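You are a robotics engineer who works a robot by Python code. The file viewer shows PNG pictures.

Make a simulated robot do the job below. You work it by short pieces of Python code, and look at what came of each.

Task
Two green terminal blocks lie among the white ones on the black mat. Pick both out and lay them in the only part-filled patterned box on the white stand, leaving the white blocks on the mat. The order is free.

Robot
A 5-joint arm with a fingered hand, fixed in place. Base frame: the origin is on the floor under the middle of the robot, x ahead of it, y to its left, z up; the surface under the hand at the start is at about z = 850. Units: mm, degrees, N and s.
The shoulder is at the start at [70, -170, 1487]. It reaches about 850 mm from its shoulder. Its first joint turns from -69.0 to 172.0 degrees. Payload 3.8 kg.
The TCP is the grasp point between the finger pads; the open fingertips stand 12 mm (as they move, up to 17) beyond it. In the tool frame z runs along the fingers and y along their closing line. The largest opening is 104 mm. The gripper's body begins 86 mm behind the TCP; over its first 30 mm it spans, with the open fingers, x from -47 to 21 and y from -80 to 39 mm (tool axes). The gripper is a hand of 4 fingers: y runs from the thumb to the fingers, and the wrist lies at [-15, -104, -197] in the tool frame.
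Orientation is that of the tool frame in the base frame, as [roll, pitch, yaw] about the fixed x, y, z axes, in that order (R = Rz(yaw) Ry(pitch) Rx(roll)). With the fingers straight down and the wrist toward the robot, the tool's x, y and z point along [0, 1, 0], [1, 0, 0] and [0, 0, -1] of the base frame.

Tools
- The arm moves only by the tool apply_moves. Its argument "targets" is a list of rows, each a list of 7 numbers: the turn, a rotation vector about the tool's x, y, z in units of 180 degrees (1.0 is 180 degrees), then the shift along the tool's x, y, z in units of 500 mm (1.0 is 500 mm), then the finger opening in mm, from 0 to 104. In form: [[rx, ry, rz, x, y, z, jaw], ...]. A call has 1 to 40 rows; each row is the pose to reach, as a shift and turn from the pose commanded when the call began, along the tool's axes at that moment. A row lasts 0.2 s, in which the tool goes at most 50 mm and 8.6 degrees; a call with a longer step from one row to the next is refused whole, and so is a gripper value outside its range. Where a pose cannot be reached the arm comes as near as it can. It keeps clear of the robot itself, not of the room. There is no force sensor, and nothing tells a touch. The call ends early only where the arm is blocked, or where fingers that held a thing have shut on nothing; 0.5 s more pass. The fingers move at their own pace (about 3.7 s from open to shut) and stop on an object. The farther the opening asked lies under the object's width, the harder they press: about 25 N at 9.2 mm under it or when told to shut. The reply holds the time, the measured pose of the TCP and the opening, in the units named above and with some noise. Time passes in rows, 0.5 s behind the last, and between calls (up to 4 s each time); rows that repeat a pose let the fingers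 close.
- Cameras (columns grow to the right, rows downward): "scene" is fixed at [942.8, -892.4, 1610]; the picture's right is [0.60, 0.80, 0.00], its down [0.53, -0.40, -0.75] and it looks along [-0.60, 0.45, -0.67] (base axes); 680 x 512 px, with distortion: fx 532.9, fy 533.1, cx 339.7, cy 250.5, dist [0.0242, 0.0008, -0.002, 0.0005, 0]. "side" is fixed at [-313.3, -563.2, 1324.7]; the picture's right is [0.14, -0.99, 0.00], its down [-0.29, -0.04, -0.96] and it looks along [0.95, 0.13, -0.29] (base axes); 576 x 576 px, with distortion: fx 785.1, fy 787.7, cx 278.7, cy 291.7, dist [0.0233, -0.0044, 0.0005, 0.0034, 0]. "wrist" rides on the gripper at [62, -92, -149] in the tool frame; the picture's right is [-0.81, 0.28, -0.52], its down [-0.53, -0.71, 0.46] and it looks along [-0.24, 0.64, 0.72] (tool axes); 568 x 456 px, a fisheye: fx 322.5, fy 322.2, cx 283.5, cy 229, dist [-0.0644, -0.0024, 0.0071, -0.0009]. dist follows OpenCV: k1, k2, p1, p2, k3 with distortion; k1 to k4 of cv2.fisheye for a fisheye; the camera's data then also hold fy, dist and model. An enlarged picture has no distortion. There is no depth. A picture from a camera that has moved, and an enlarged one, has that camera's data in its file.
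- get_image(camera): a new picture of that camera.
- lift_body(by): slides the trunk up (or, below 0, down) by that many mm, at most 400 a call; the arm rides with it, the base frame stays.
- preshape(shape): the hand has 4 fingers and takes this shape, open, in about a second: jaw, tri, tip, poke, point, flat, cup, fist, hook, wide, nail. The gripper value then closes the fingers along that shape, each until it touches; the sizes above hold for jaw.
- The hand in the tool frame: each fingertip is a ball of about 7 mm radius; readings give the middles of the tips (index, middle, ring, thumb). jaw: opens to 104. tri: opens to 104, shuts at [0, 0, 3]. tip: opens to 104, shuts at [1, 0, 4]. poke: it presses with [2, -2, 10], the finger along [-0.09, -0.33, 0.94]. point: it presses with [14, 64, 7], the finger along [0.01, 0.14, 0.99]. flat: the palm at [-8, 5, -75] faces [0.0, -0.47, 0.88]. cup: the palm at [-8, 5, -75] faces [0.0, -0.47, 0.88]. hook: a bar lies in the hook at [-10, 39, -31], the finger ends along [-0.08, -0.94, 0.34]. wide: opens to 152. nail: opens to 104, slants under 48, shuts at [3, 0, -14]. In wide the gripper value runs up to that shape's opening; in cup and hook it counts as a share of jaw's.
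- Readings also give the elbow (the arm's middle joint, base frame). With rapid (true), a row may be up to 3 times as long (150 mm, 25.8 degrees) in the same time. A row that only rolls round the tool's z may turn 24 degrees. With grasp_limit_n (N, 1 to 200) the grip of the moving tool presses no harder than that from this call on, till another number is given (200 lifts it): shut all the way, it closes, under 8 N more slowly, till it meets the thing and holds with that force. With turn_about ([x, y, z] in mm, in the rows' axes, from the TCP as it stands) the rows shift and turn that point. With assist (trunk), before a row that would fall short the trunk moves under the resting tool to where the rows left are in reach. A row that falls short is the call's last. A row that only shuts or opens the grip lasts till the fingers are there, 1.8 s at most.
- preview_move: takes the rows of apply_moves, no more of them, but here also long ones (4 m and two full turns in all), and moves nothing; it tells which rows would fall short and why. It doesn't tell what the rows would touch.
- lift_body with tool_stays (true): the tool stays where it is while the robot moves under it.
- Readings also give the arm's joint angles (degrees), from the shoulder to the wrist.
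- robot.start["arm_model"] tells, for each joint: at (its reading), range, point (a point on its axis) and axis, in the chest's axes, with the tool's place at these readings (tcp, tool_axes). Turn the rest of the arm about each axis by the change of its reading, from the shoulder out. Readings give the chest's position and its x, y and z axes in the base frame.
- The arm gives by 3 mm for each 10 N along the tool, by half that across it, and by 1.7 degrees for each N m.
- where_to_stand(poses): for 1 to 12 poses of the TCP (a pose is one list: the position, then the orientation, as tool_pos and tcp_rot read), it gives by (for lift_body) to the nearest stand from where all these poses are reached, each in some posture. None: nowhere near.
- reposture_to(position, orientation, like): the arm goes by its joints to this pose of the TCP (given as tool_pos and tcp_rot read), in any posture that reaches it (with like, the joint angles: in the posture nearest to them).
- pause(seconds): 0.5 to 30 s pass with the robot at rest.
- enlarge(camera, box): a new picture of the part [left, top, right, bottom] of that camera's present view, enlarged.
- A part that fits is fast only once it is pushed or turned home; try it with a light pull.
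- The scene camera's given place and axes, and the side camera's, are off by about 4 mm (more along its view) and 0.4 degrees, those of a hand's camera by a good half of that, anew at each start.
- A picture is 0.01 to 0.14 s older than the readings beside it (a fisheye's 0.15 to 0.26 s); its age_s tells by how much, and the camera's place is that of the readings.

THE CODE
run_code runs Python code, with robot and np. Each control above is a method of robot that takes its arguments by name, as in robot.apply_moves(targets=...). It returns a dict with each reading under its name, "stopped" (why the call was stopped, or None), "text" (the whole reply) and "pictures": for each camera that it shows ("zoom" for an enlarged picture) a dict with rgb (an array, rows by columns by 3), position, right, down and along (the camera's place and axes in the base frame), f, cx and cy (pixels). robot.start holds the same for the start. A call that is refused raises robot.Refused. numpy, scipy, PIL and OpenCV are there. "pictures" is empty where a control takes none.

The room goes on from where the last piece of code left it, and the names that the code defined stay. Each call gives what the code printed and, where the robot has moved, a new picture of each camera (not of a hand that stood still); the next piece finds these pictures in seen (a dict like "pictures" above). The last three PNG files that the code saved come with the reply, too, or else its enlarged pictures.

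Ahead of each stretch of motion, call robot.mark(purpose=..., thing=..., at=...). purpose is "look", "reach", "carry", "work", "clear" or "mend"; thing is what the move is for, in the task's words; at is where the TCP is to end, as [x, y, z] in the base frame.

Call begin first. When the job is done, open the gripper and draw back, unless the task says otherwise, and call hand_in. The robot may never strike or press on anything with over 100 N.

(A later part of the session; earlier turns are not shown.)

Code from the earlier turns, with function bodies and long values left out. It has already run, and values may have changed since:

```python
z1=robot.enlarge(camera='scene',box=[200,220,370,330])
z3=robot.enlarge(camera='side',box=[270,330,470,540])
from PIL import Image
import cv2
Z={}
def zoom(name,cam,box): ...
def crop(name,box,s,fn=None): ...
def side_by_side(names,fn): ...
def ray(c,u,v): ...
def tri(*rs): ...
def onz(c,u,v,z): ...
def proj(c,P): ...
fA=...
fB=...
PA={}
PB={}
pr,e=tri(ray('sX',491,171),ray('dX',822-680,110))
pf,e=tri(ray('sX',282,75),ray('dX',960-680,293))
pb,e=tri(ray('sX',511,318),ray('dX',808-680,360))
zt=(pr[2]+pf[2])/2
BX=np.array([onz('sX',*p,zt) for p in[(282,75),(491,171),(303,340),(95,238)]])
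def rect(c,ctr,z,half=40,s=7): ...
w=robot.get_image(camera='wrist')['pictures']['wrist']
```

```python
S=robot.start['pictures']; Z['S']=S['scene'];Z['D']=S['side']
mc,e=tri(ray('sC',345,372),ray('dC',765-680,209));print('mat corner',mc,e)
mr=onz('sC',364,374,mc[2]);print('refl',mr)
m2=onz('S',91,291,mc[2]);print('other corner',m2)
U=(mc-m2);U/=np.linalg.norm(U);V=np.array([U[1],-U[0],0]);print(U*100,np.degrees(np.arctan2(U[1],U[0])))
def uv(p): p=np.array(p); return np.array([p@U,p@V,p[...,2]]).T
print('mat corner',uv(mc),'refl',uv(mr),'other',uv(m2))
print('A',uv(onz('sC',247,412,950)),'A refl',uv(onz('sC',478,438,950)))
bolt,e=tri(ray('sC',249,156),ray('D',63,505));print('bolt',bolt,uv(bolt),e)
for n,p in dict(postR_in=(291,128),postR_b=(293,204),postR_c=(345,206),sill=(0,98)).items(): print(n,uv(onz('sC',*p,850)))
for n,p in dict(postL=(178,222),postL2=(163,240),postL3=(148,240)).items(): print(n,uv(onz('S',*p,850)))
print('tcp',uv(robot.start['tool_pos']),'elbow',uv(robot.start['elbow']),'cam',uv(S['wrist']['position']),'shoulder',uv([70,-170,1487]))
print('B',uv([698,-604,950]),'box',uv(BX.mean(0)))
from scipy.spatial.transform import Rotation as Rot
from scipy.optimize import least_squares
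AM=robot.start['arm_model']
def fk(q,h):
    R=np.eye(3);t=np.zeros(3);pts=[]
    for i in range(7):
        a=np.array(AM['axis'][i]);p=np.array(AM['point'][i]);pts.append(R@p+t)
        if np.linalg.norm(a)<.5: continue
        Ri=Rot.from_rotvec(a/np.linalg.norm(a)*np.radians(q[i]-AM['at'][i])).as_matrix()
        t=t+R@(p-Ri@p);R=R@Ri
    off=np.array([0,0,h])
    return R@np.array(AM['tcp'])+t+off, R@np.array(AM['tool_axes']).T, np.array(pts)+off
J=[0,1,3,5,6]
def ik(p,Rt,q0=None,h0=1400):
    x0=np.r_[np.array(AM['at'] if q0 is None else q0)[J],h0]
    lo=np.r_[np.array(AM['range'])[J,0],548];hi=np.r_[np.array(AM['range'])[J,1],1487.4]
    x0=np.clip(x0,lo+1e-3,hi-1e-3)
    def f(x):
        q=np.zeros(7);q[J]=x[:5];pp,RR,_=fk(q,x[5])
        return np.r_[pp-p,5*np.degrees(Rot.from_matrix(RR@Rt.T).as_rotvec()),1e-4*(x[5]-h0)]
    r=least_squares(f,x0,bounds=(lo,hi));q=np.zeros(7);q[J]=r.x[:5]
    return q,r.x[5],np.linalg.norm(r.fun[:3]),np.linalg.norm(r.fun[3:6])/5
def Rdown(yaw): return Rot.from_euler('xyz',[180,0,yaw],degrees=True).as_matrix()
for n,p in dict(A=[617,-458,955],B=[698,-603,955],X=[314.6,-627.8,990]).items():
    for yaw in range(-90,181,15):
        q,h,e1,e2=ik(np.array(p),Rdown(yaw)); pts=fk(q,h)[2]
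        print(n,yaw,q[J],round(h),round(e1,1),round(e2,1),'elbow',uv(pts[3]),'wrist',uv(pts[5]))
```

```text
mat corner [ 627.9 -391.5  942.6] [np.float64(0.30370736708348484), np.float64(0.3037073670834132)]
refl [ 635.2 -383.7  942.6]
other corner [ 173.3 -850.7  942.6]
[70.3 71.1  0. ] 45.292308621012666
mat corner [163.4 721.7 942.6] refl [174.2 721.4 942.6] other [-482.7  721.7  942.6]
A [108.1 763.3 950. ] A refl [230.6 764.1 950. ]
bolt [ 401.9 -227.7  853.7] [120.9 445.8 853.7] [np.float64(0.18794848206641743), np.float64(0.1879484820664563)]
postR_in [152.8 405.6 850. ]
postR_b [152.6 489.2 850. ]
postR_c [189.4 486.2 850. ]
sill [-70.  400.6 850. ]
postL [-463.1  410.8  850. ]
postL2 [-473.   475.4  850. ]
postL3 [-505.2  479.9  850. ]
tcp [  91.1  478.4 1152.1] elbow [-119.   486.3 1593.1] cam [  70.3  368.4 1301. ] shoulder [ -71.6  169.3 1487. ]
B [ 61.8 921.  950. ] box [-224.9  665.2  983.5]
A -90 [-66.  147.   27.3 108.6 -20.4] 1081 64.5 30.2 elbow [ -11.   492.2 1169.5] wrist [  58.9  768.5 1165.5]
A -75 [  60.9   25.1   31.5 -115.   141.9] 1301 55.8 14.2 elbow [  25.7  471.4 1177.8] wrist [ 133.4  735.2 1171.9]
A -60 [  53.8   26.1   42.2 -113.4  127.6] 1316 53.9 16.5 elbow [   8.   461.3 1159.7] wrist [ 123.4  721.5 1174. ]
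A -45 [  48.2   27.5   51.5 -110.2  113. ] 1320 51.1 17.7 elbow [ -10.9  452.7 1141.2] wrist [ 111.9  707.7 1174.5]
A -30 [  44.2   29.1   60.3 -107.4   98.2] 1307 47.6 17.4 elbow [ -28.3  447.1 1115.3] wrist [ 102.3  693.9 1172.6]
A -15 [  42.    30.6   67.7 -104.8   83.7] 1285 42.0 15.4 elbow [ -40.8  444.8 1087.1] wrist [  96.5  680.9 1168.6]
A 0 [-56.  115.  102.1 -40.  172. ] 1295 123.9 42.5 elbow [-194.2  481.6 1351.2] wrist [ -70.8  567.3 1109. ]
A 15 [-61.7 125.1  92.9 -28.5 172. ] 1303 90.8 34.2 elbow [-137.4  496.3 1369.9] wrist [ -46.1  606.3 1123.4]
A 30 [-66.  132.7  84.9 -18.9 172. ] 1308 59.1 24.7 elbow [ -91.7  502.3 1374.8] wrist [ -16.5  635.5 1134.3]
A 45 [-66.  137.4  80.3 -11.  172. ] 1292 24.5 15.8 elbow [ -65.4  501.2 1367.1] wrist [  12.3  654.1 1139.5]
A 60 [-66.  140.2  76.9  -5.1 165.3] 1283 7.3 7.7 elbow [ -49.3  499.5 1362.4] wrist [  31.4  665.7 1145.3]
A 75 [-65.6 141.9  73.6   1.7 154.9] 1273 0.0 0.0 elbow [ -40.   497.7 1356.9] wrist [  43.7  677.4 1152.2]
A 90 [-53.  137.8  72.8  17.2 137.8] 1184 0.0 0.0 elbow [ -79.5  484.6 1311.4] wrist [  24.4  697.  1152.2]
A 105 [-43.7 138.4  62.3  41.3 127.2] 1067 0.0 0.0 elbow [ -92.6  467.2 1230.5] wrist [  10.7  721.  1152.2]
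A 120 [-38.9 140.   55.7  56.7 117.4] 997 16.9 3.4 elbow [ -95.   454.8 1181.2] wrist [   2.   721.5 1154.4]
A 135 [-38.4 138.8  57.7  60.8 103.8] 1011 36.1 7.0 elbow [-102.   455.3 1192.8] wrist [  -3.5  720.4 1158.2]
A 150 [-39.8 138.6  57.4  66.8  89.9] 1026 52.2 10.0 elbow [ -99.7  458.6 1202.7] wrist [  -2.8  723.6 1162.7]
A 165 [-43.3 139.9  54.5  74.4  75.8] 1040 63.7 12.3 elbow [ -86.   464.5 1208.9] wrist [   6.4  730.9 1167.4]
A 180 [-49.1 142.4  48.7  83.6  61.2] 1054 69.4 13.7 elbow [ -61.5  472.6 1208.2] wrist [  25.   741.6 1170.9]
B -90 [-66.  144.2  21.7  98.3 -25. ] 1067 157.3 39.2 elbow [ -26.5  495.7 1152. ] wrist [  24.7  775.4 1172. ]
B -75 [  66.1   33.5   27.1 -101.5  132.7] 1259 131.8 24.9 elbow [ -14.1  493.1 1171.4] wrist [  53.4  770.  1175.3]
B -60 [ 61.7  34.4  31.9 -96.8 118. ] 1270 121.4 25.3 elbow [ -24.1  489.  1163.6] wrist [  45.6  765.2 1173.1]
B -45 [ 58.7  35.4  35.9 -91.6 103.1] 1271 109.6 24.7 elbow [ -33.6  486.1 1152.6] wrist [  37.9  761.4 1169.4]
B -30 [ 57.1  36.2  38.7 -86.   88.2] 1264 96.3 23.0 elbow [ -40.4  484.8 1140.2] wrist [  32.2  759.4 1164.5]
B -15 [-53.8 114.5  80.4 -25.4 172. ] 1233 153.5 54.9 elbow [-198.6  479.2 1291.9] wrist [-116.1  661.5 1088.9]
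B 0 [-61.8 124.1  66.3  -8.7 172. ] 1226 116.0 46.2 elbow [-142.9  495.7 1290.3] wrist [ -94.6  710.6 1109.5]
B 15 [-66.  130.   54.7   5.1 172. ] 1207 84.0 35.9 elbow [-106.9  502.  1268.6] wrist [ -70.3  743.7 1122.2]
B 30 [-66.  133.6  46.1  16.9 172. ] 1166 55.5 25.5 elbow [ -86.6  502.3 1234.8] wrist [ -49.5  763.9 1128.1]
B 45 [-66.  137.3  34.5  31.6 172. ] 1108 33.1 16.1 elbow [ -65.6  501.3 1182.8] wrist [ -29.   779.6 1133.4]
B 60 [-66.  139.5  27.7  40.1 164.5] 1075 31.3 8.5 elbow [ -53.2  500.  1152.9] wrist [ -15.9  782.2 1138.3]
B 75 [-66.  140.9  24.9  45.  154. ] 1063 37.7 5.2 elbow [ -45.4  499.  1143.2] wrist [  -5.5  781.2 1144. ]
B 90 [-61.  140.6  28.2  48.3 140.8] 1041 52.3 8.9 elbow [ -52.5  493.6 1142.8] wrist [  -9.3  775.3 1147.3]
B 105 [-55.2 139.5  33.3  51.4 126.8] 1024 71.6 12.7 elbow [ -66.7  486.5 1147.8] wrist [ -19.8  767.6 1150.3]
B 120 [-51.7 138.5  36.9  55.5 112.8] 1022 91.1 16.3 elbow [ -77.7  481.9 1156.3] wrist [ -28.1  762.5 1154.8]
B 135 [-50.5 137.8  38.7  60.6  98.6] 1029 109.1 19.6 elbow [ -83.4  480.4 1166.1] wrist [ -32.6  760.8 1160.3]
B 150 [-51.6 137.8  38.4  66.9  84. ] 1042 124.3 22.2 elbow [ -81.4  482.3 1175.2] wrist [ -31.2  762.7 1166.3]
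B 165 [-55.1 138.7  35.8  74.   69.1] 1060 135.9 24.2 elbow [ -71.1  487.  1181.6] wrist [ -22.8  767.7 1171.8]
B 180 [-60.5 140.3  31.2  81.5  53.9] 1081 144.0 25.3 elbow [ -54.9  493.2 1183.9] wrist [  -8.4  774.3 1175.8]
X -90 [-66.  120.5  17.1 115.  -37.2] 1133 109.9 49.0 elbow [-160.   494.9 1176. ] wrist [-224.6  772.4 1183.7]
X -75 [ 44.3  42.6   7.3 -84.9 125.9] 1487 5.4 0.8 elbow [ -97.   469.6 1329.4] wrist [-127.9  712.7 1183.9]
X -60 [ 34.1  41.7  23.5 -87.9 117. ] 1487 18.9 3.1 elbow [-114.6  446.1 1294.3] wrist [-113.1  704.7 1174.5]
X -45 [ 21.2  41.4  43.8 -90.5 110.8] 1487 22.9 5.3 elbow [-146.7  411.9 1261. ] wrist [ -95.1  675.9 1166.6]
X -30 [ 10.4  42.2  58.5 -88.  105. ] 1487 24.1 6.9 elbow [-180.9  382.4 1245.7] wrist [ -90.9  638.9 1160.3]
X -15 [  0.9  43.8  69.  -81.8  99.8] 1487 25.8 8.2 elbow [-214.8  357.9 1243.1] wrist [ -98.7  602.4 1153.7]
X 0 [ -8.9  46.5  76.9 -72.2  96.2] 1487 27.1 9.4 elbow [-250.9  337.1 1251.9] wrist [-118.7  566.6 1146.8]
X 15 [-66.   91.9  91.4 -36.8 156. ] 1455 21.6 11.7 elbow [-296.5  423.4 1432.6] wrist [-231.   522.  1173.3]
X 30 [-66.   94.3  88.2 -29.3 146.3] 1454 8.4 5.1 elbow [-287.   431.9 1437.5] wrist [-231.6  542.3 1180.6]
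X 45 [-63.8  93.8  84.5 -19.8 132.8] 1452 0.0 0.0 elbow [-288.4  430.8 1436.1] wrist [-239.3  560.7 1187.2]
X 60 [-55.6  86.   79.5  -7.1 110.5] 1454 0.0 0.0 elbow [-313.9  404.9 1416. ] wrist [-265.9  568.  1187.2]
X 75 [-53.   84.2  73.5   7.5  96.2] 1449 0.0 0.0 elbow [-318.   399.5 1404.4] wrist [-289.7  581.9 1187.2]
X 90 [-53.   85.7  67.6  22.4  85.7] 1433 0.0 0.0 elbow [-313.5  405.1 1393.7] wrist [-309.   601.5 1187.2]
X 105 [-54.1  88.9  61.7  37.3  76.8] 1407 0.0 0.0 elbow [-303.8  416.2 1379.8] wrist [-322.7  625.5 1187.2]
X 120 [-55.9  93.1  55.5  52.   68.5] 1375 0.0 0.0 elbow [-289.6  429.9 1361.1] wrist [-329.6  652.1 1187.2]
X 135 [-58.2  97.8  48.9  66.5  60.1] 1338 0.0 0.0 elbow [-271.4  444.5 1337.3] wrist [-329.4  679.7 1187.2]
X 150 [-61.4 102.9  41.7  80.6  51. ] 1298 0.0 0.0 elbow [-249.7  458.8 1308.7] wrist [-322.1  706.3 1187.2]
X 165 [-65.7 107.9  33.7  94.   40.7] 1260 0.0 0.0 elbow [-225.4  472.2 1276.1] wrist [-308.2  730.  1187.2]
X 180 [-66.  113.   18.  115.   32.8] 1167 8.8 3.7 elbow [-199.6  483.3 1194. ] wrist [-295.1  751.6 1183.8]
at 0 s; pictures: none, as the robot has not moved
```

```python
def Rg(yaw,phi=0,th=0): return Rdown(yaw)@Rot.from_euler('x',th,degrees=True).as_matrix()@Rot.from_euler('y',phi,degrees=True).as_matrix()
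def best_ik(p,R):
    out=[]
    for q0,h0 in(([-53,130,0,70,0,10,130],1250),([30,40,0,50,0,-60,90],1300),([-50,90,0,70,0,10,90],1400),([100,60,0,50,0,-40,-30],1100)):
        r=ik(np.array(p,float),R,q0,h0)
        if r[2]<1 and r[3]<.3 and not any(np.abs(r[0]-o[0]).max()<2 for o in out): out.append(r)
    return out
for n,p,yaws in(('A',[617,-458,950],[63.3,153.3,-26.7]),('B',[698,-603,950],[119.8,29.8,-60.2]),('X',[314.6,-627.8,985],[111,66,21])):
    for yaw in yaws:
        for phi in range(-50,51,5):
            R=Rg(yaw,phi)
            for q,h,e1,e2 in best_ik(p,R):
                pts=fk(q,h)[2]
                print(n,yaw,phi,q[J],round(h),'elbow',uv(pts[3]),'wrist',uv(pts[5]),'cam',uv(p+R@[62,-92,-149]))
```

```text
A 63.3 -15 [ 34.9  27.1  71.3 -75.7  12. ] 1314 elbow [ -42.5  417.9 1083. ] wrist [ 111.   650.  1144.4] cam [ 173.7  642.8 1077.9]
A 63.3 -15 [  57.2   29.9   79.6 -103.7    1.1] 1086 elbow [ -6.  475.1 952.1] wrist [ 111.   650.  1144.4] cam [ 173.7  642.8 1077.9]
A 63.3 -10 [ 34.9  23.3  42.6 -46.   15.3] 1461 elbow [ -23.7  407.3 1222. ] wrist [  94.8  655.3 1146.8] cam [ 162.8  646.3 1086. ]
A 63.3 -10 [  72.5   29.7   72.6 -110.    -2.3] 987 elbow [ 13.2 493.4 926.9] wrist [  94.8  655.3 1146.8] cam [ 162.8  646.3 1086. ]
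A 63.3 -5 [  83.6   29.3   64.1 -111.4   -3.1] 925 elbow [ 20.  497.2 921.7] wrist [  78.4  660.6 1147.8] cam [ 151.2  650.1 1093. ]
A 63.3 0 [  93.4   28.9   54.6 -110.6   -2.7] 877 elbow [ 19.7 493.8 924. ] wrist [  62.   666.  1147.2] cam [ 139.1  654.  1099. ]
A 63.3 5 [ 102.6   28.6   43.7 -108.    -1.7] 837 elbow [ 13.3 485.3 931.7] wrist [  45.7  671.3 1145.2] cam [ 126.5  658.1 1103.8]
A 63.3 10 [-62.6 139.3  75.7   1.3 167.3] 1252 elbow [ -57.9  496.5 1344.5] wrist [  29.6  676.5 1141.6] cam [ 113.6  662.3 1107.5]
A 63.3 10 [ 111.6   28.6   31.3 -103.5   -0.2] 807 elbow [  0.8 472.3 944.9] wrist [  29.6  676.5 1141.6] cam [ 113.6  662.3 1107.5]
A 63.3 15 [-55.8 135.9  77.2   5.7 166.1] 1210 elbow [ -85.5  490.1 1322.8] wrist [  13.9  681.6 1136.6] cam [ 100.4  666.6 1110. ]
A 63.3 15 [120.3  29.   17.1 -97.    1.3] 790 elbow [-18.5 456.1 965.4] wrist [  13.9  681.6 1136.6] cam [ 100.4  666.6 1110. ]
A 63.3 20 [-50.1 132.9  77.5  10.4 165.9] 1172 elbow [-109.5  483.1 1297.9] wrist [  -1.3  686.5 1130.2] cam [  87.1  671.  1111.2]
A 63.3 20 [128.3  30.2   2.  -88.6   2.7] 788 elbow [-43.5 439.4 993.3] wrist [  -0.8  685.6 1130.4] cam [  87.1  671.  1111.2]
A 63.3 25 [-44.9 130.5  77.   15.3 166.5] 1134 elbow [-130.1  475.8 1269.9] wrist [ -16.   691.3 1122.4] cam [  73.7  675.3 1111.2]
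A 63.3 30 [-40.  128.7  75.8  20.5 167.9] 1094 elbow [-147.4  468.2 1238.2] wrist [ -29.9  695.8 1113.3] cam [  60.3  679.6 1110. ]
A 63.3 35 [-35.1 127.7  73.8  26.3 170.5] 1048 elbow [-160.9  459.8 1200.9] wrist [ -43.   700.1 1102.9] cam [  47.1  683.9 1107.6]
A 153.3 -50 [-19.7 128.5  82.3  27.3  57.6] 953 elbow [-190.4  426.  1142. ] wrist [ -34.5  658.5 1088.2] cam [-26.5 642.7 998.3]
X 111 -30 [-40.9  68.8  74.    6.3  33.5] 1477 elbow [-336.9  350.3 1365.6] wrist [-284.9  544.2 1163.3] cam [-256.   510.5 1083. ]
X 111 -25 [-45.1  74.4  73.8  10.3  42.6] 1463 elbow [-334.2  367.8 1377.4] wrist [-291.4  558.7 1170.1] cam [-259.7  518.8 1093.8]
X 111 -20 [-48.3  78.9  72.2  15.6  50.3] 1450 elbow [-328.3  382.5 1384.7] wrist [-298.1  573.6 1175.4] cam [-263.8  527.8 1103.8]
X 111 -15 [-50.7  82.6  69.7  21.6  57. ] 1438 elbow [-321.1  394.8 1387.4] wrist [-305.1  588.9 1179.4] cam [-268.2  537.7 1112.9]
X 111 -10 [-52.5  85.6  66.6  28.3  63. ] 1425 elbow [-313.5  405.1 1385.5] wrist [-312.1  604.5 1181.8] cam [-273.   548.2 1121. ]
X 111 -5 [-53.9  88.2  63.1  35.5  68.4] 1409 elbow [-305.9  413.9 1379. ] wrist [-319.2  620.2 1182.8] cam [-278.   559.3 1128. ]
X 111 0 [-54.8  90.5  59.2  43.2  73.5] 1390 elbow [-298.6  421.5 1367.9] wrist [-326.3  635.9 1182.2] cam [-283.2  570.9 1134. ]
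X 111 5 [-55.3  92.5  55.   51.3  78.3] 1368 elbow [-291.6  428.2 1352.2] wrist [-333.3  651.5 1180.1] cam [-288.6  582.9 1138.8]
X 111 10 [-55.3  94.4  50.3  59.9  83.1] 1341 elbow [-284.6  434.2 1331.4] wrist [-340.3  666.9 1176.6] cam [-294.2  595.3 1142.5]
X 111 15 [-54.9  96.3  45.1  69.1  88. ] 1308 elbow [-277.6  439.9 1305. ] wrist [-347.1  682.  1171.6] cam [-299.9  608.  1145. ]
X 111 20 [-53.8  98.2  39.1  79.3  93.2] 1266 elbow [-269.9  445.5 1270.9] wrist [-353.7  696.6 1165.2] cam [-305.7  620.7 1146.2]
X 111 25 [-51.8 100.8  31.3  91.4  99.5] 1207 elbow [-259.9  452.  1223.3] wrist [-360.   710.6 1157.4] cam [-311.5  633.6 1146.2]
X 66 -50 [-34.2  72.3 103.7 -71.2  50.1] 1374 elbow [-324.5  372.7 1272.4] wrist [-129.5  517.5 1123.2] cam [-113.3  524.7 1033.3]
X 66 -45 [-32.1  67.9  99.5 -64.7  49. ] 1404 elbow [-324.8  359.8 1280.8] wrist [-141.3  521.9 1135. ] cam [-117.8  526.4 1046.5]
X 66 -40 [-29.3  62.8  94.  -57.4  46.9] 1439 elbow [-320.9  345.6 1289. ] wrist [-154.   526.7 1145.7] cam [-123.4  528.5 1059.3]
X 66 -35 [-25.1  56.5  86.1 -48.8  43.3] 1481 elbow [-309.4  330.6 1298.7] wrist [-167.5  531.8 1155.1] cam [-129.9  531.  1071.5]
X 66 -25 [-66.   98.7  92.6 -36.6 106.7] 1435 elbow [-268.2  446.7 1428.8] wrist [-197.1  542.4 1169.9] cam [-145.9  537.  1093.8]
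X 66 -20 [-62.2  94.4  90.2 -29.9 104.1] 1439 elbow [-285.8  433.1 1425.3] wrist [-211.9  548.6 1175.4] cam [-155.2  540.6 1103.8]
X 66 -15 [-59.3  90.9  87.3 -23.  102.7] 1444 elbow [-298.4  421.7 1421.4] wrist [-227.6  554.6 1179.4] cam [-165.3  544.4 1112.9]
X 66 -10 [-57.2  88.3  84.1 -15.9 102.5] 1447 elbow [-306.8  413.  1417.3] wrist [-243.6  560.6 1181.8] cam [-176.1  548.4 1121. ]
X 66 -5 [-55.6  86.3  80.7  -8.6 103.1] 1449 elbow [-312.8  406.2 1412.3] wrist [-259.7  566.7 1182.8] cam [-187.5  552.8 1128. ]
X 66 0 [-54.1  84.7  77.1  -1.4 104.1] 1448 elbow [-317.   400.9 1405.8] wrist [-275.8  572.8 1182.2] cam [-199.4  557.3 1134. ]
X 66 5 [-52.8  83.4  73.5   6.  105.6] 1445 elbow [-320.1  396.7 1397.5] wrist [-291.9  578.9 1180.1] cam [-211.8  561.9 1138.8]
X 66 10 [-51.5  82.3  69.9  13.3 107.3] 1438 elbow [-322.2  393.4 1387.3] wrist [-307.7  584.8 1176.6] cam [-224.5  566.7 1142.5]
X 66 15 [-50.1  81.4  66.2  20.6 109.3] 1430 elbow [-323.6  390.9 1374.9] wrist [-323.1  590.7 1171.6] cam [-237.4  571.6 1145. ]
X 66 20 [-48.7  80.7  62.4  27.9 111.6] 1419 elbow [-324.4  389.1 1360.4] wrist [-338.1  596.3 1165.2] cam [-250.6  576.6 1146.2]
X 66 25 [-47.1  80.1  58.7  35.  114. ] 1405 elbow [-324.7  388.  1343.8] wrist [-352.5  601.8 1157.4] cam [-263.7  581.6 1146.2]
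X 66 30 [-45.4  79.6  54.9  42.1 116.7] 1389 elbow [-324.5  387.4 1325.2] wrist [-366.2  606.9 1148.3] cam [-276.9  586.5 1145. ]
X 66 35 [-43.6  79.2  51.2  49.  119.6] 1371 elbow [-323.9  387.4 1304.7] wrist [-379.1  611.8 1137.9] cam [-289.8  591.4 1142.6]
X 66 40 [-41.5  78.8  47.5  55.7 122.7] 1351 elbow [-322.8  388.  1282.6] wrist [-391.1  616.4 1126.4] cam [-302.6  596.3 1139. ]
X 66 45 [-39.2  78.6  43.9  62.1 126. ] 1330 elbow [-321.4  389.  1259.1] wrist [-402.2  620.5 1113.8] cam [-314.9  600.9 1134.2]
X 66 50 [-36.6  78.4  40.4  68.3 129.5] 1307 elbow [-319.5  390.6 1234.5] wrist [-412.1  624.3 1100.3] cam [-326.9  605.5 1128.3]
X 21 -45 [   4.5   54.8   86.8 -107.6   40.1] 1332 elbow [-236.7  396.  1139.1] wrist [ -64.4  623.  1135. ] cam [ -51.   642.8 1046.5]
X 21 -40 [  2.1  51.1  81.5 -98.1  46.1] 1392 elbow [-232.6  381.3 1180.4] wrist [ -76.8  617.4 1145.7] cam [ -56.4  640.3 1059.3]
X 21 -35 [  0.7  48.1  76.1 -88.8  50.9] 1443 elbow [-227.8  369.7 1216.5] wrist [ -90.   611.5 1155.1] cam [ -62.8  637.4 1071.5]
X 21 -30 [  0.1  45.5  70.4 -79.5  54.9] 1487 elbow [-222.3  360.6 1249.2] wrist [-103.8  605.2 1163.3] cam [ -70.2  634.1 1083. ]
X 21 15 [-62.2  90.2  86.9 -26.1 156.8] 1446 elbow [-302.1  418.  1420.5] wrist [-241.6  543.  1171.6] cam [-167.6  590.2 1145. ]
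X 21 20 [-52.3  79.4  84.4 -22.5 145.7] 1454 elbow [-330.3  381.4 1392.5] wrist [-256.2  536.4 1165.2] cam [-180.4  584.4 1146.2]
X 21 25 [-42.7  68.6  78.6 -16.8 134.9] 1475 elbow [-339.5  347.1 1364.6] wrist [-270.2  530.1 1157.4] cam [-193.2  578.6 1146.2]
at 0 s; pictures: none, as the robot has not moved
```

```python
pB=np.array([698.5,-603.5,950])
for th in (0,-5,-10,-15,-20,-25):
  for yaw in (30,45,60,75,90,105,120):
    L=[]
    for phi in range(-50,51,5):
        R=Rg(yaw,phi,th)
        q,h,e1,e2=ik(pB,R,[-53,130,0,50,0,10,130],1150)
        if e1<1 and e2<.3: L.append((phi,int(h),int(q[0]),int(q[3])))
    if L: print(th,yaw,L)
print(Rg(90,0,-10)*100)
for phi in range(-50,1,5):
    q,h,e1,e2=ik(pB,Rg(119.8,phi),[-53,130,0,50,0,10,130],1150);print(phi,q[J],round(h),round(e1,1),round(e2,1))
```

```text
-5 105 [(-45, 1108, -64, 49), (-40, 1071, -61, 43)]
-10 105 [(-50, 1083, -59, 57), (-45, 1059, -56, 53), (-40, 1022, -54, 46)]
-15 60 [(5, 1034, -65, 25)]
-15 75 [(-10, 1055, -65, 29)]
-15 90 [(-30, 1119, -65, 47), (-25, 1057, -60, 41)]
-15 105 [(-50, 1031, -52, 60), (-45, 1007, -50, 55), (-40, 966, -49, 46)]
-20 60 [(5, 1058, -61, 40)]
-20 75 [(-10, 1053, -60, 41)]
-20 90 [(-35, 1131, -65, 54), (-30, 1079, -59, 52), (-25, 1019, -54, 46)]
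-20 105 [(-50, 979, -46, 61), (-45, 953, -44, 55), (-40, 874, -45, 37)]
-25 60 [(0, 1124, -65, 50), (5, 1046, -56, 48), (10, 926, -52, 32)]
-25 75 [(-15, 1099, -61, 52), (-10, 1028, -54, 47)]
-25 90 [(-35, 1082, -58, 59), (-30, 1033, -52, 56), (-25, 974, -48, 48)]
-25 105 [(-50, 926, -41, 61), (-45, 892, -40, 53)]
[[  0.   98.5  17.4]
 [100.   -0.   -0. ]
 [  0.   17.4 -98.5]]
-50 [-50.5 142.2  35.4  31.5  89.5] 923 2.5 0.5
-45 [-51.8 142.   34.8  34.4  92.5] 943 9.0 1.6
-40 [-52.9 141.8  34.3  37.2  95.2] 959 16.4 2.9
-35 [-53.5 141.6  34.   39.8  97.8] 973 24.5 4.4
-30 [-53.9 141.3  34.   42.3 100.3] 984 33.2 5.9
-25 [-54.  141.   34.1  44.8 102.6] 993 42.2 7.5
-20 [-53.9 140.6  34.4  47.1 104.8] 1000 51.6 9.1
-15 [-53.6 140.2  34.8  49.3 106.9] 1006 61.3 10.9
-10 [-53.1 139.7  35.4  51.4 109. ] 1011 71.1 12.7
-5 [-52.5 139.1  36.   53.5 111. ] 1014 81.1 14.5
0 [-51.8 138.5  36.8  55.4 113. ] 1017 91.2 16.4
at 0 s; pictures: none, as the robot has not moved
```

```python
for th in (0,-1.5,-3):
  for yaw in (100,105,110,115,120):
    L=[]
    for phi in range(-60,-29,2):
        R=Rg(yaw,phi,th)
        q,h,e1,e2=ik(pB,R,[-53,130,0,50,0,10,100],1050)
        if e1<.3 and e2<.1: L.append((phi,int(h),int(q[0]),int(q[1]),int(q[3])))
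    print(th,yaw,L)
print('wrap')
for th in (0,-3,-6):
  for yaw in (10,20,30,40,50):
    L=[]
    for phi in range(0,61,5):
        R=Rg(yaw,phi,th)
        q,h,e1,e2=ik(pB,R,[-53,130,0,50,0,10,-160],1050)
        if e1<.3 and e2<.1: L.append((phi,int(h),int(q[0]),int(q[1]),int(q[3]),int(q[6])))
    print(th,yaw,L)
# stack height from the white block's size
for z in (950,953,956,960,964,968):
    a=onz('sX',284,209,z);b=onz('sX',225,279,z);c=onz('sX',338,259,z);s=onz('sX',272,236,z)
    print(z,a,b,c,s,'side',onz('dX',1071-680,264,z),onz('dX',975-680,282,z))
zoom('sX2','scene',[228,258,262,284]); zoom('dX2','side',[420,460,455,495])
side_by_side(['sX2','dX2'],'X.png')
```

```text
0 100 []
0 105 []
0 110 [(-60, 1128, -65, 142, 57), (-58, 1125, -65, 141, 56), (-56, 1122, -64, 141, 55), (-54, 1117, -64, 141, 54), (-52, 1112, -63, 141, 52), (-50, 1105, -63, 141, 50), (-48, 1097, -62, 141, 48), (-46, 1086, -62, 141, 46), (-44, 1072, -62, 141, 43), (-42, 1053, -61, 141, 38), (-40, 1010, -62, 143, 29)]
0 115 [(-60, 1039, -53, 139, 59), (-58, 1040, -53, 139, 57), (-56, 1040, -54, 139, 56), (-54, 1038, -54, 139, 53), (-52, 1034, -54, 140, 51), (-50, 1026, -54, 140, 48), (-48, 1015, -55, 140, 44), (-46, 994, -55, 141, 39)]
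0 120 [(-60, 958, -45, 139, 54), (-58, 957, -46, 139, 52), (-56, 953, -47, 139, 49), (-54, 941, -48, 140, 44)]
-1.5 100 []
-1.5 105 [(-38, 1079, -65, 142, 36), (-36, 1028, -65, 143, 25)]
-1.5 110 [(-60, 1110, -63, 141, 59), (-58, 1108, -62, 141, 58), (-56, 1105, -62, 141, 57), (-54, 1101, -61, 141, 55), (-52, 1096, -61, 140, 53), (-50, 1089, -61, 140, 52), (-48, 1081, -60, 140, 49), (-46, 1071, -60, 141, 47), (-44, 1057, -59, 141, 44), (-42, 1037, -59, 141, 39), (-40, 988, -60, 143, 28)]
-1.5 115 [(-60, 1024, -51, 139, 59), (-58, 1025, -51, 139, 58), (-56, 1024, -52, 139, 56), (-54, 1022, -52, 139, 54), (-52, 1017, -52, 139, 51), (-50, 1009, -53, 140, 48), (-48, 996, -53, 140, 44), (-46, 967, -53, 141, 36)]
-1.5 120 [(-60, 939, -44, 139, 53), (-58, 937, -45, 139, 50), (-56, 929, -46, 140, 47), (-54, 895, -47, 142, 37)]
-3 100 []
-3 105 [(-42, 1107, -65, 141, 44), (-40, 1089, -64, 141, 41), (-38, 1066, -63, 142, 37), (-36, 1019, -63, 143, 27)]
-3 110 [(-60, 1093, -60, 140, 60), (-58, 1091, -60, 140, 59), (-56, 1089, -60, 140, 58), (-54, 1085, -59, 140, 56), (-52, 1080, -59, 140, 55), (-50, 1074, -58, 140, 53), (-48, 1066, -58, 140, 50), (-46, 1056, -58, 140, 48), (-44, 1042, -57, 140, 44), (-42, 1020, -57, 141, 39)]
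-3 115 [(-60, 1009, -49, 138, 60), (-58, 1009, -50, 138, 58), (-56, 1009, -50, 139, 56), (-54, 1006, -50, 139, 54), (-52, 1000, -51, 139, 51), (-50, 991, -51, 140, 48), (-48, 975, -51, 140, 43)]
-3 120 [(-60, 919, -43, 139, 52), (-58, 914, -44, 140, 48), (-56, 897, -45, 141, 42)]
wrap
0 10 [(55, 1126, -65, 135, 57, -131), (60, 1074, -57, 133, 61, -133)]
0 20 [(45, 1081, -61, 135, 47, -144), (50, 1032, -55, 134, 49, -145), (55, 980, -49, 133, 50, -144), (60, 918, -44, 133, 48, -143)]
0 30 []
0 40 []
0 50 []
-3 10 [(60, 1073, -57, 133, 62, -135)]
-3 20 [(45, 1091, -61, 135, 50, -146), (50, 1038, -54, 133, 52, -147), (55, 983, -48, 133, 53, -147), (60, 920, -43, 133, 51, -146)]
-3 30 [(35, 1034, -63, 137, 31, -155)]
-3 40 []
-3 50 []
-6 10 [(60, 1070, -57, 134, 63, -137)]
-6 20 [(45, 1096, -61, 135, 52, -148), (50, 1040, -54, 133, 55, -149), (55, 982, -47, 132, 55, -150), (60, 917, -42, 133, 53, -148)]
-6 30 [(35, 1063, -62, 136, 40, -158), (40, 991, -55, 136, 38, -157)]
-6 40 []
-6 50 []
950 [ 281.2 -615.9  950. ] [ 291.9 -635.1  950. ] [ 300.4 -614.4  950. ] [ 286.7 -621.7  950. ] side [ 350.8 -628.7  950. ] [ 343.8 -614.7  950. ]
953 [ 284.2 -617.2  953. ] [ 294.9 -636.3  953. ] [ 303.3 -615.7  953. ] [ 289.6 -622.9  953. ] side [ 345.5 -628.2  953. ] [ 338.5 -614.3  953. ]
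956 [ 287.2 -618.4  956. ] [ 297.8 -637.4  956. ] [ 306.2 -616.9  956. ] [ 292.6 -624.1  956. ] side [ 340.2 -627.7  956. ] [ 333.3 -613.9  956. ]
960 [ 291.2 -620.1  960. ] [ 301.8 -639.   960. ] [ 310.1 -618.6  960. ] [ 296.6 -625.8  960. ] side [ 333.1 -627.   960. ] [ 326.3 -613.3  960. ]
964 [ 295.2 -621.8  964. ] [ 305.7 -640.5  964. ] [ 314.  -620.3  964. ] [ 300.6 -627.4  964. ] side [ 326.  -626.3  964. ] [ 319.3 -612.8  964. ]
968 [ 299.2 -623.4  968. ] [ 309.7 -642.1  968. ] [ 317.9 -622.   968. ] [ 304.6 -629.   968. ] side [ 318.9 -625.6  968. ] [ 312.2 -612.2  968. ]
at 0 s; pictures: X.png
```

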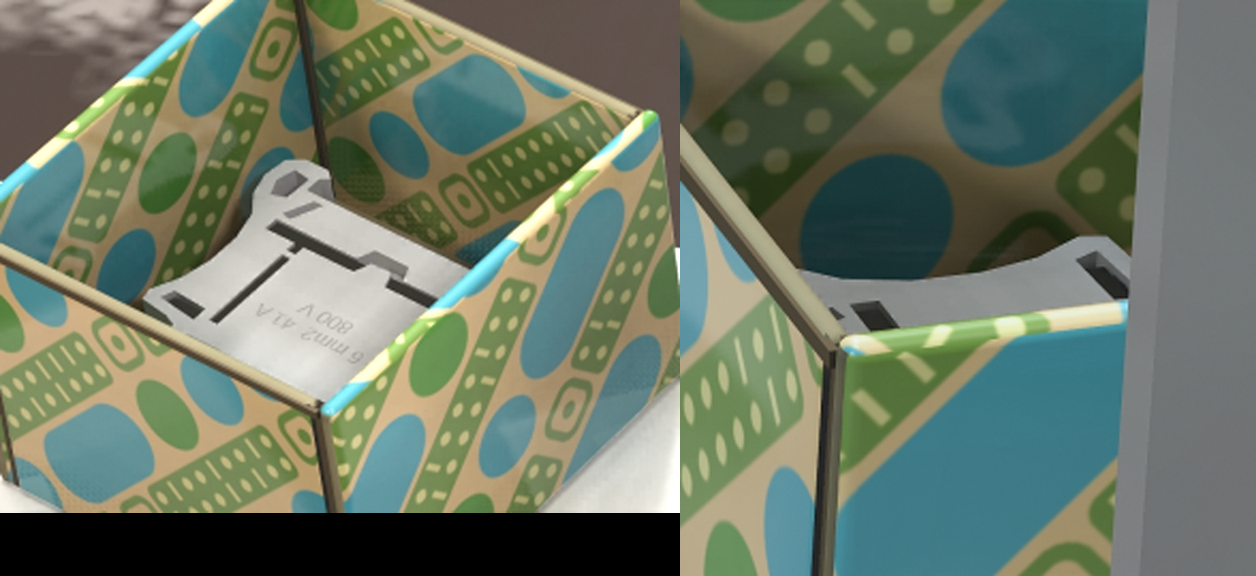

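```python
def pose(r): return np.array(r['tool_pos'],float),Rot.from_euler('xyz',r['tcp_rot'],degrees=True).as_matrix()
def tips(r):
    p,R=pose(r); return p+np.array(r['fingertips'])@R.T
def overlay(name,P,rad=7,col=(255,0,0),im=None):
    c=Z[name]; im=c['rgb'].copy() if im is None else im
    for p,(u,v) in zip(np.atleast_2d(P),proj(c,P)):
        d=(p-c['position'])@c['along']
        cv2.circle(im,(int(round(u)),int(round(v))),max(1,int(round(rad*c['f']/d))),col,1); cv2.drawMarker(im,(int(round(u)),int(round(v))),col,0,6)
    return im
def hs(ims,fn):
    h=max(i.shape[0] for i in ims)
    Image.fromarray(np.hstack([np.pad(i,((0,h-i.shape[0]),(0,0),(0,0))) for i in ims])).save(fn)
zoom('sH2','scene',[395,85,495,160]); zoom('dH2','side',[35,170,145,280])
T0=tips(robot.start);print(T0,proj('sH2',T0),proj('dH2',T0))
hs([overlay('sH2',T0),overlay('dH2',T0)],'H.png')
def eul(R): return Rot.from_matrix(R).as_euler('xyz',degrees=True)
for p,R in ((pB,Rg(113,-46)),(pB,Rg(110,-43)),([616,-459,950],Rg(66,8)),([314.6,-627.8,992],Rg(111,5)),([314.6,-627.8,992],Rg(105,-30))):
    print(robot.where_to_stand(poses=[list(map(float,np.r_[p,eul(R)]))])['text'])
```

```text
[[ 461.7 -266.2 1149.5]
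 [ 463.8 -282.8 1148. ]
 [ 463.1 -299.3 1152.7]
 [ 344.7 -272.4 1150.4]] [[507.  443. ]
 [464.4 474.2]
 [416.5 478.1]
 [153.9 256.8]] [[332.  303.3]
 [415.7 310.8]
 [492.7 290.9]
 [127.7 441.3]]
by: None
by: None
by: None
by: None
by: None
at 0 s; pictures: scene, wrist, side, H.png
```

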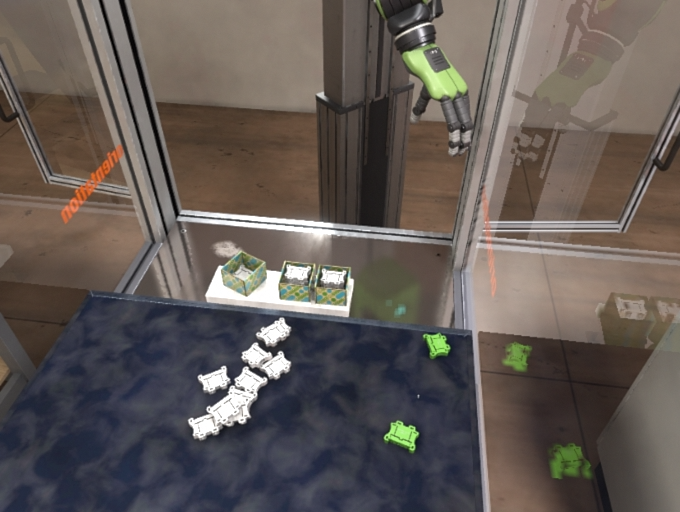

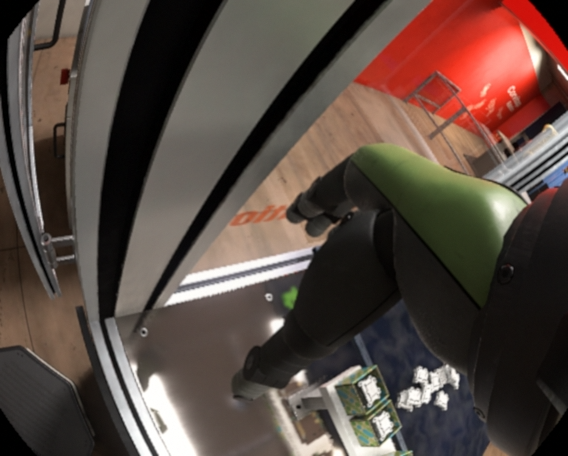

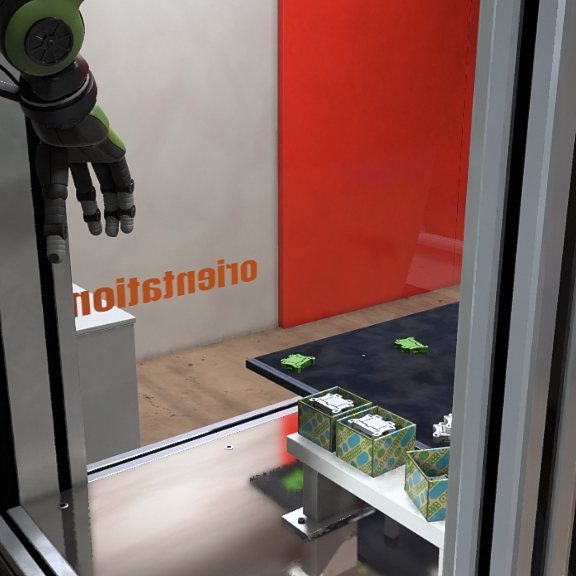

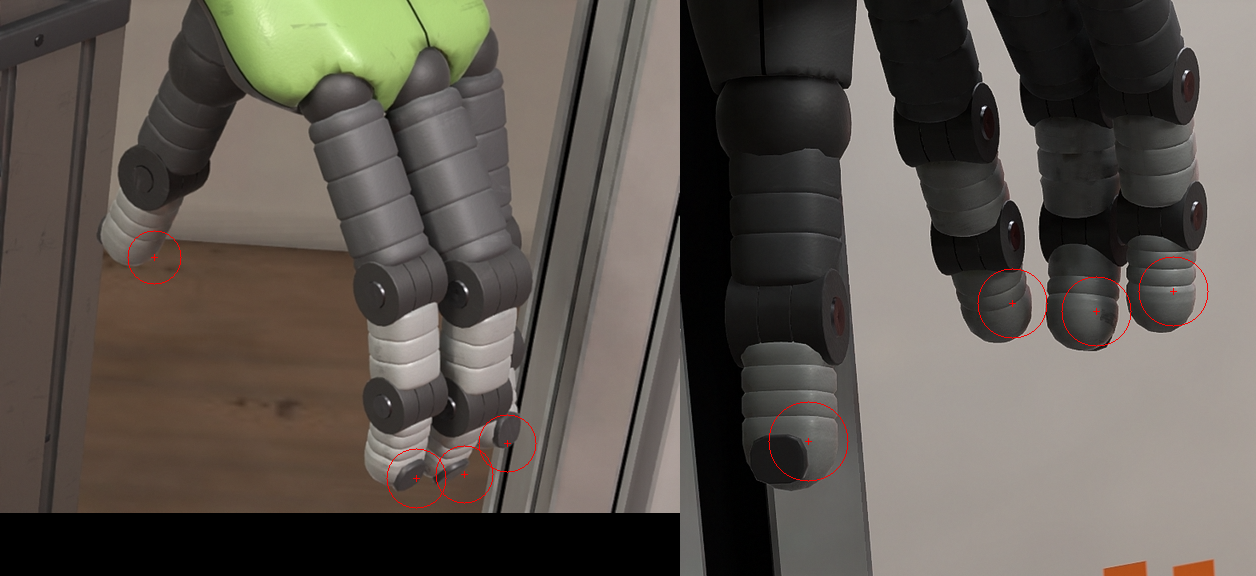

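```python
cur_p,cur_R=pose(robot.start)
def row(p,R,jaw,p0=None,R0=None):
    p0=cur_p if p0 is None else p0; R0=cur_R if R0 is None else R0
    return [float(x) for x in np.r_[Rot.from_matrix(R0.T@R).as_rotvec()/np.pi,R0.T@(np.array(p)-p0)/500,jaw]]
for p,R in ((pB,Rg(113,-46)),(pB,Rg(110,-43)),([616,-459,950],Rg(66,8)),([314.6,-627.8,992],Rg(111,5)),([314.6,-627.8,992],Rg(105,-30))):
    p=np.array(p,float)
    q,h,e1,e2=ik(p,R,[-53,130,0,50,0,10,100],1200)
    p2=p+[0,0,1486.4-h]
    print(q,round(h),round(e1,1),round(e2,1),p2)
    r=robot.preview_move(targets=[row(p2,R,60)]);print('  same h:',r['text'])
    r=robot.preview_move(targets=[row(p,R,60)]);print('  real:',r['text'])
print(robot.where_to_stand(poses=[robot.start['tool_pos']+robot.start['tcp_rot']]))
```

```text
[-57.9 141.1   0.   43.9   0.   18.2  96.5] 1037 0.0 0.0 [ 698.5 -603.5 1398.9]
  same h: would fall short: row 1 (row 1: the arm can't take that pose from this posture; short by 506.0 mm and 50.0 degrees; another posture of the arm reaches the last pose; with assist the robot looks for a place from which the rows are in reach)
fingertips at the last pose, as now bent (base frame): [[751.0, -579.0, 1393.0], [756.0, -591.0, 1405.0], [760.0, -599.0, 1420.0], [644.0, -628.0, 1398.0]]
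  real: would fall short: row 1 (row 1: the arm can't take that pose from this posture; short by 463.0 mm and 49.0 degrees; the last pose is in reach with the trunk moved by -450.0 mm; with assist the robot looks for a place from which the rows are in reach)
fingertips at the last pose, as now bent (base frame): [[751.0, -579.0, 944.0], [756.0, -591.0, 956.0], [760.0, -599.0, 971.0], [644.0, -628.0, 950.0]]
[-61.9 141.8   0.   41.2   0.   19.1 101.8] 1064 0.0 0.0 [ 698.5 -603.5 1372.3]
  same h: would fall short: row 1 (row 1: the arm can't take that pose from this posture; short by 493.0 mm and 46.0 degrees; another posture of the arm reaches the last pose; with assist the robot looks for a place from which the rows are in reach)
fingertips at the last pose, as now bent (base frame): [[752.0, -582.0, 1367.0], [757.0, -594.0, 1378.0], [760.0, -603.0, 1392.0], [643.0, -625.0, 1372.0]]
  real: would fall short: row 1 (row 1: the arm can't take that pose from this posture; short by 463.0 mm and 44.0 degrees; the last pose is in reach with the trunk moved by -550.0 mm; with assist the robot looks for a place from which the rows are in reach)
fingertips at the last pose, as now bent (base frame): [[752.0, -582.0, 945.0], [757.0, -594.0, 955.0], [760.0, -603.0, 970.0], [643.0, -625.0, 949.0]]
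[-62.8 139.5   0.   75.2   0.    2.  164.2] 1253 0.0 0.0 [ 616.  -459.  1183.1]
  same h: would fall short: row 1 (row 1: the arm can't take that pose from this posture; short by 273.0 mm and 24.0 degrees; another posture of the arm reaches the last pose; with assist the robot looks for a place from which the rows are in reach)
fingertips at the last pose, as now bent (base frame): [[671.0, -477.0, 1182.0], [665.0, -493.0, 1179.0], [658.0, -509.0, 1180.0], [562.0, -435.0, 1182.0]]
  real: would fall short: row 1 (row 1: the arm can't take that pose from this posture; short by 336.0 mm and 25.0 degrees; no clear posture reaches the last pose from here; with assist the robot looks for a place from which the rows are in reach)
fingertips at the last pose, as now bent (base frame): [[671.0, -477.0, 949.0], [665.0, -493.0, 945.0], [658.0, -509.0, 947.0], [562.0, -435.0, 949.0]]
[-55.3  92.5   0.   55.    0.   51.3  78.3] 1375 0.0 0.0 [ 314.6 -627.8 1103.7]
  same h: would fall short: row 1 (row 1: the arm can't take that pose from this posture; short by 365.0 mm and 21.0 degrees; another posture of the arm reaches the last pose; with assist the robot looks for a place from which the rows are in reach)
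fingertips at the last pose, as now bent (base frame): [[366.0, -602.0, 1102.0], [373.0, -617.0, 1100.0], [379.0, -633.0, 1102.0], [259.0, -649.0, 1103.0]]
  real: would fall short: row 1 (row 1: the arm can't take that pose from this posture; short by 385.0 mm and 21.0 degrees; no clear posture reaches the last pose from here; with assist the robot looks for a place from which the rows are in reach)
fingertips at the last pose, as now bent (base frame): [[366.0, -602.0, 990.0], [373.0, -617.0, 988.0], [379.0, -633.0, 990.0], [259.0, -649.0, 991.0]]
[-39.9  67.8   0.   76.2   0.   -0.5  36.5] 1487 1.0 0.1 [ 314.6 -627.8  991. ]
  same h: would fall short: row 1 (row 1: the arm can't take that pose from this posture; short by 368.0 mm and 31.0 degrees; no clear posture reaches the last pose from here; it does with the tool turned by [-13.0, 6.0, -5.0] degrees about the base axes; with assist the robot looks for a place from which the rows are in reach)
fingertips at the last pose, as now bent (base frame): [[369.0, -610.0, 986.0], [374.0, -624.0, 994.0], [377.0, -636.0, 1006.0], [257.0, -644.0, 990.0]]
  real: would fall short: row 1 (row 1: the arm can't take that pose from this posture; short by 367.0 mm and 31.0 degrees; no clear posture reaches the last pose from here; it does with the tool turned by [-13.0, 6.0, -5.0] degrees about the base axes; with assist the robot looks for a place from which the rows are in reach)
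fingertips at the last pose, as now bent (base frame): [[369.0, -610.0, 987.0], [374.0, -624.0, 995.0], [377.0, -636.0, 1007.0], [257.0, -644.0, 991.0]]
{'stopped': None, 'text': 'by: 0.0', 'by': 0.0, 'pictures': {}}
at 0 s; pictures: scene, wrist, side
```

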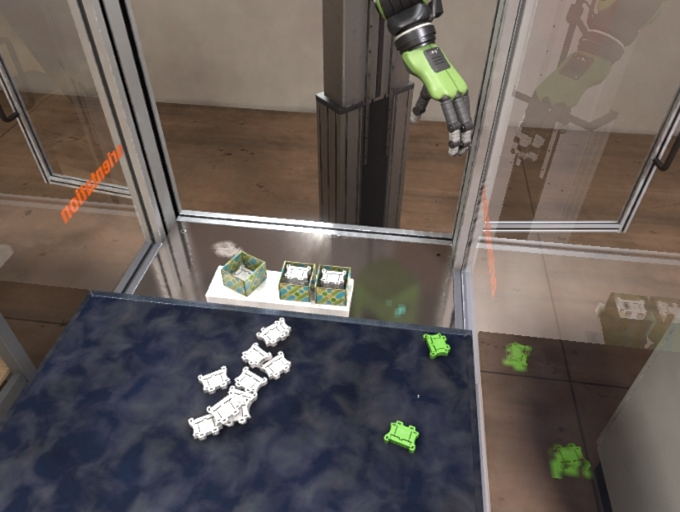

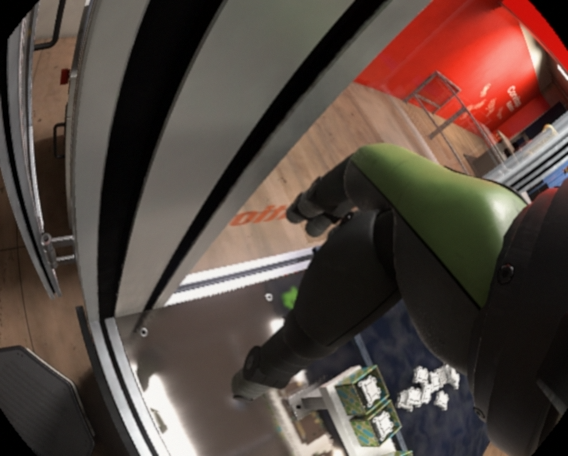

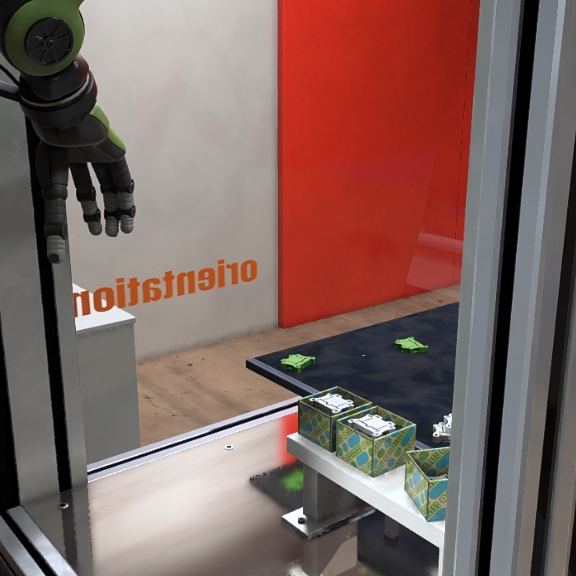

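```python
q_cur=np.array(robot.start['joint angles']);h_cur=1486.4
pA=np.array([617,-458.5,950.])
qA,hA,_,_=ik(pA,Rg(66,8),[-53,130,0,50,0,10,100],1200)
def smooth(n): 
    t=np.arange(1,n+1)/n; return t*t*(3-2*t)
def jpath(q0,h0,q1,h1,n): return [(q0+(q1-q0)*s,h0+(h1-h0)*s) for s in smooth(n)]
for dh in (0,-20,-40,-80,-150):
    path=jpath(q_cur,h_cur,qA,h_cur+dh,14)
    rows=[row(*fk(q,h)[:2],60) for q,h in path]
    print(dh,robot.preview_move(targets=rows)['text'])
for q,h in jpath(q_cur,h_cur,qA,h_cur,14):
    p,R,pts=fk(q,h); print('tcp',uv(p),'idx',uv(p+R@[14,65,0]),'cam',uv(p+R@[62,-92,-149]),'wr',uv(pts[5]),eul(R))
```

```text
0 every row is in reach
fingertips at the last pose, as now bent (base frame): [[672.0, -477.0, 1182.0], [666.0, -492.0, 1179.0], [659.0, -508.0, 1181.0], [563.0, -435.0, 1183.0]]
-20 would fall short: row 6, 7, 8, 9, 10, 11, 12, 13, 14 (row 6: the arm can't take that pose from this posture; short by 21.0 mm and 2.0 degrees; no clear posture reaches the last pose from here; with assist the robot looks for a place from which the rows are in reach)
fingertips at the last pose, as now bent (base frame): [[672.0, -477.0, 1162.0], [666.0, -492.0, 1159.0], [659.0, -508.0, 1161.0], [563.0, -435.0, 1163.0]]
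-40 would fall short: row 4, 5, 6, 7, 8, 9, 10, 11, 12, 13, 14 (row 4: the arm can't take that pose from this posture; short by 17.0 mm and 1.0 degrees; no clear posture reaches the last pose from here; with assist the robot looks for a place from which the rows are in reach)
fingertips at the last pose, as now bent (base frame): [[672.0, -477.0, 1142.0], [666.0, -492.0, 1139.0], [659.0, -508.0, 1141.0], [563.0, -435.0, 1143.0]]
-80 would fall short: row 3, 4, 5, 6, 7, 8, 9, 10, 11, 12, 13, 14 (row 3: the arm can't take that pose from this posture; short by 22.0 mm and 2.0 degrees; no clear posture reaches the last pose from here; with assist the robot looks for a place from which the rows are in reach)
fingertips at the last pose, as now bent (base frame): [[672.0, -477.0, 1102.0], [666.0, -492.0, 1099.0], [659.0, -508.0, 1101.0], [563.0, -435.0, 1103.0]]
-150 would fall short: row 2, 3, 4, 5, 6, 7, 8, 9, 10, 11, 12, 13, 14 (row 2: the arm can't take that pose from this posture; short by 9.0 mm and 1.0 degrees; the last pose is in reach with the trunk moved by -150.0 mm; with assist the robot looks for a place from which the rows are in reach)
fingertips at the last pose, as now bent (base frame): [[672.0, -477.0, 1032.0], [666.0, -492.0, 1029.0], [659.0, -508.0, 1031.0], [563.0, -435.0, 1033.0]]
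tcp [  91.1  482.5 1151.5] idx [ 146.5  519.2 1151.5] cam [  71.   373.6 1300.7] wr [   7.1  418.5 1348.7] [-180.    -0.1   89.6]
tcp [  92.3  494.6 1148. ] idx [ 147.1  532.3 1148. ] cam [  73.8  385.9 1297.5] wr [   9.   429.9 1345.2] [-179.9   -0.4   88.6]
tcp [  94.   513.3 1143.3] idx [ 147.7  552.5 1143.3] cam [  77.7  405.1 1293.4] wr [  11.5  447.5 1340.5] [-179.9   -0.8   87. ]
tcp [  95.9  537.4 1138.8] idx [ 148.2  578.4 1138.9] cam [  82.4  429.8 1289.6] wr [  14.4  470.2 1336. ] [-179.8   -1.4   85. ]
tcp [  97.6  565.5 1135.6] idx [ 148.2  608.7 1135.8] cam [  87.1  458.6 1287.2] wr [  17.1  496.7 1332.6] [-179.7   -2.1   82.7]
tcp [  99.2  596.2 1134.7] idx [ 147.8  641.5 1135.1] cam [  91.8  490.2 1287.1] wr [  19.7  525.5 1331.5] [-179.7   -2.8   80.2]
tcp [ 100.5  627.7 1136.7] idx [ 147.1  675.2 1137.3] cam [  96.1  522.7 1289.8] wr [  21.9  555.  1333.1] [-179.7   -3.6   77.6]
tcp [ 101.8  658.5 1141.6] idx [ 146.2  708.  1142.4] cam [ 100.   554.4 1295.4] wr [  24.   583.7 1337.5] [-179.7   -4.5   75. ]
tcp [ 103.1  687.1 1149. ] idx [ 145.4  738.4 1150. ] cam [ 103.6  583.9 1303.5] wr [  25.8  610.3 1344.3] [-179.8   -5.3   72.6]
tcp [ 104.4  712.1 1158. ] idx [ 144.7  765.  1159.3] cam [ 106.8  609.8 1313. ] wr [  27.5  633.4 1352.7] [-179.8   -6.2   70.5]
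tcp [ 105.8  732.7 1167.3] idx [ 144.3  786.8 1168.9] cam [ 109.5  631.1 1322.8] wr [  29.1  652.3 1361.4] [-179.9   -6.9   68.7]
tcp [ 107.   748.  1175.6] idx [ 144.2  803.1 1177.3] cam [ 111.7  647.1 1331.4] wr [  30.4  666.4 1369.2] [-180.    -7.5   67.2]
tcp [ 107.9  757.7 1181.4] idx [ 144.1  813.4 1183.3] cam [ 113.2  657.1 1337.5] wr [  31.3  675.2 1374.7] [-180.    -7.9   66.3]
tcp [ 108.2  761.1 1183.6] idx [ 144.1  817.  1185.5] cam [ 113.7  660.6 1339.8] wr [  31.7  678.3 1376.8] [180.  -8.  66.]
at 0 s; pictures: scene, wrist, side
```

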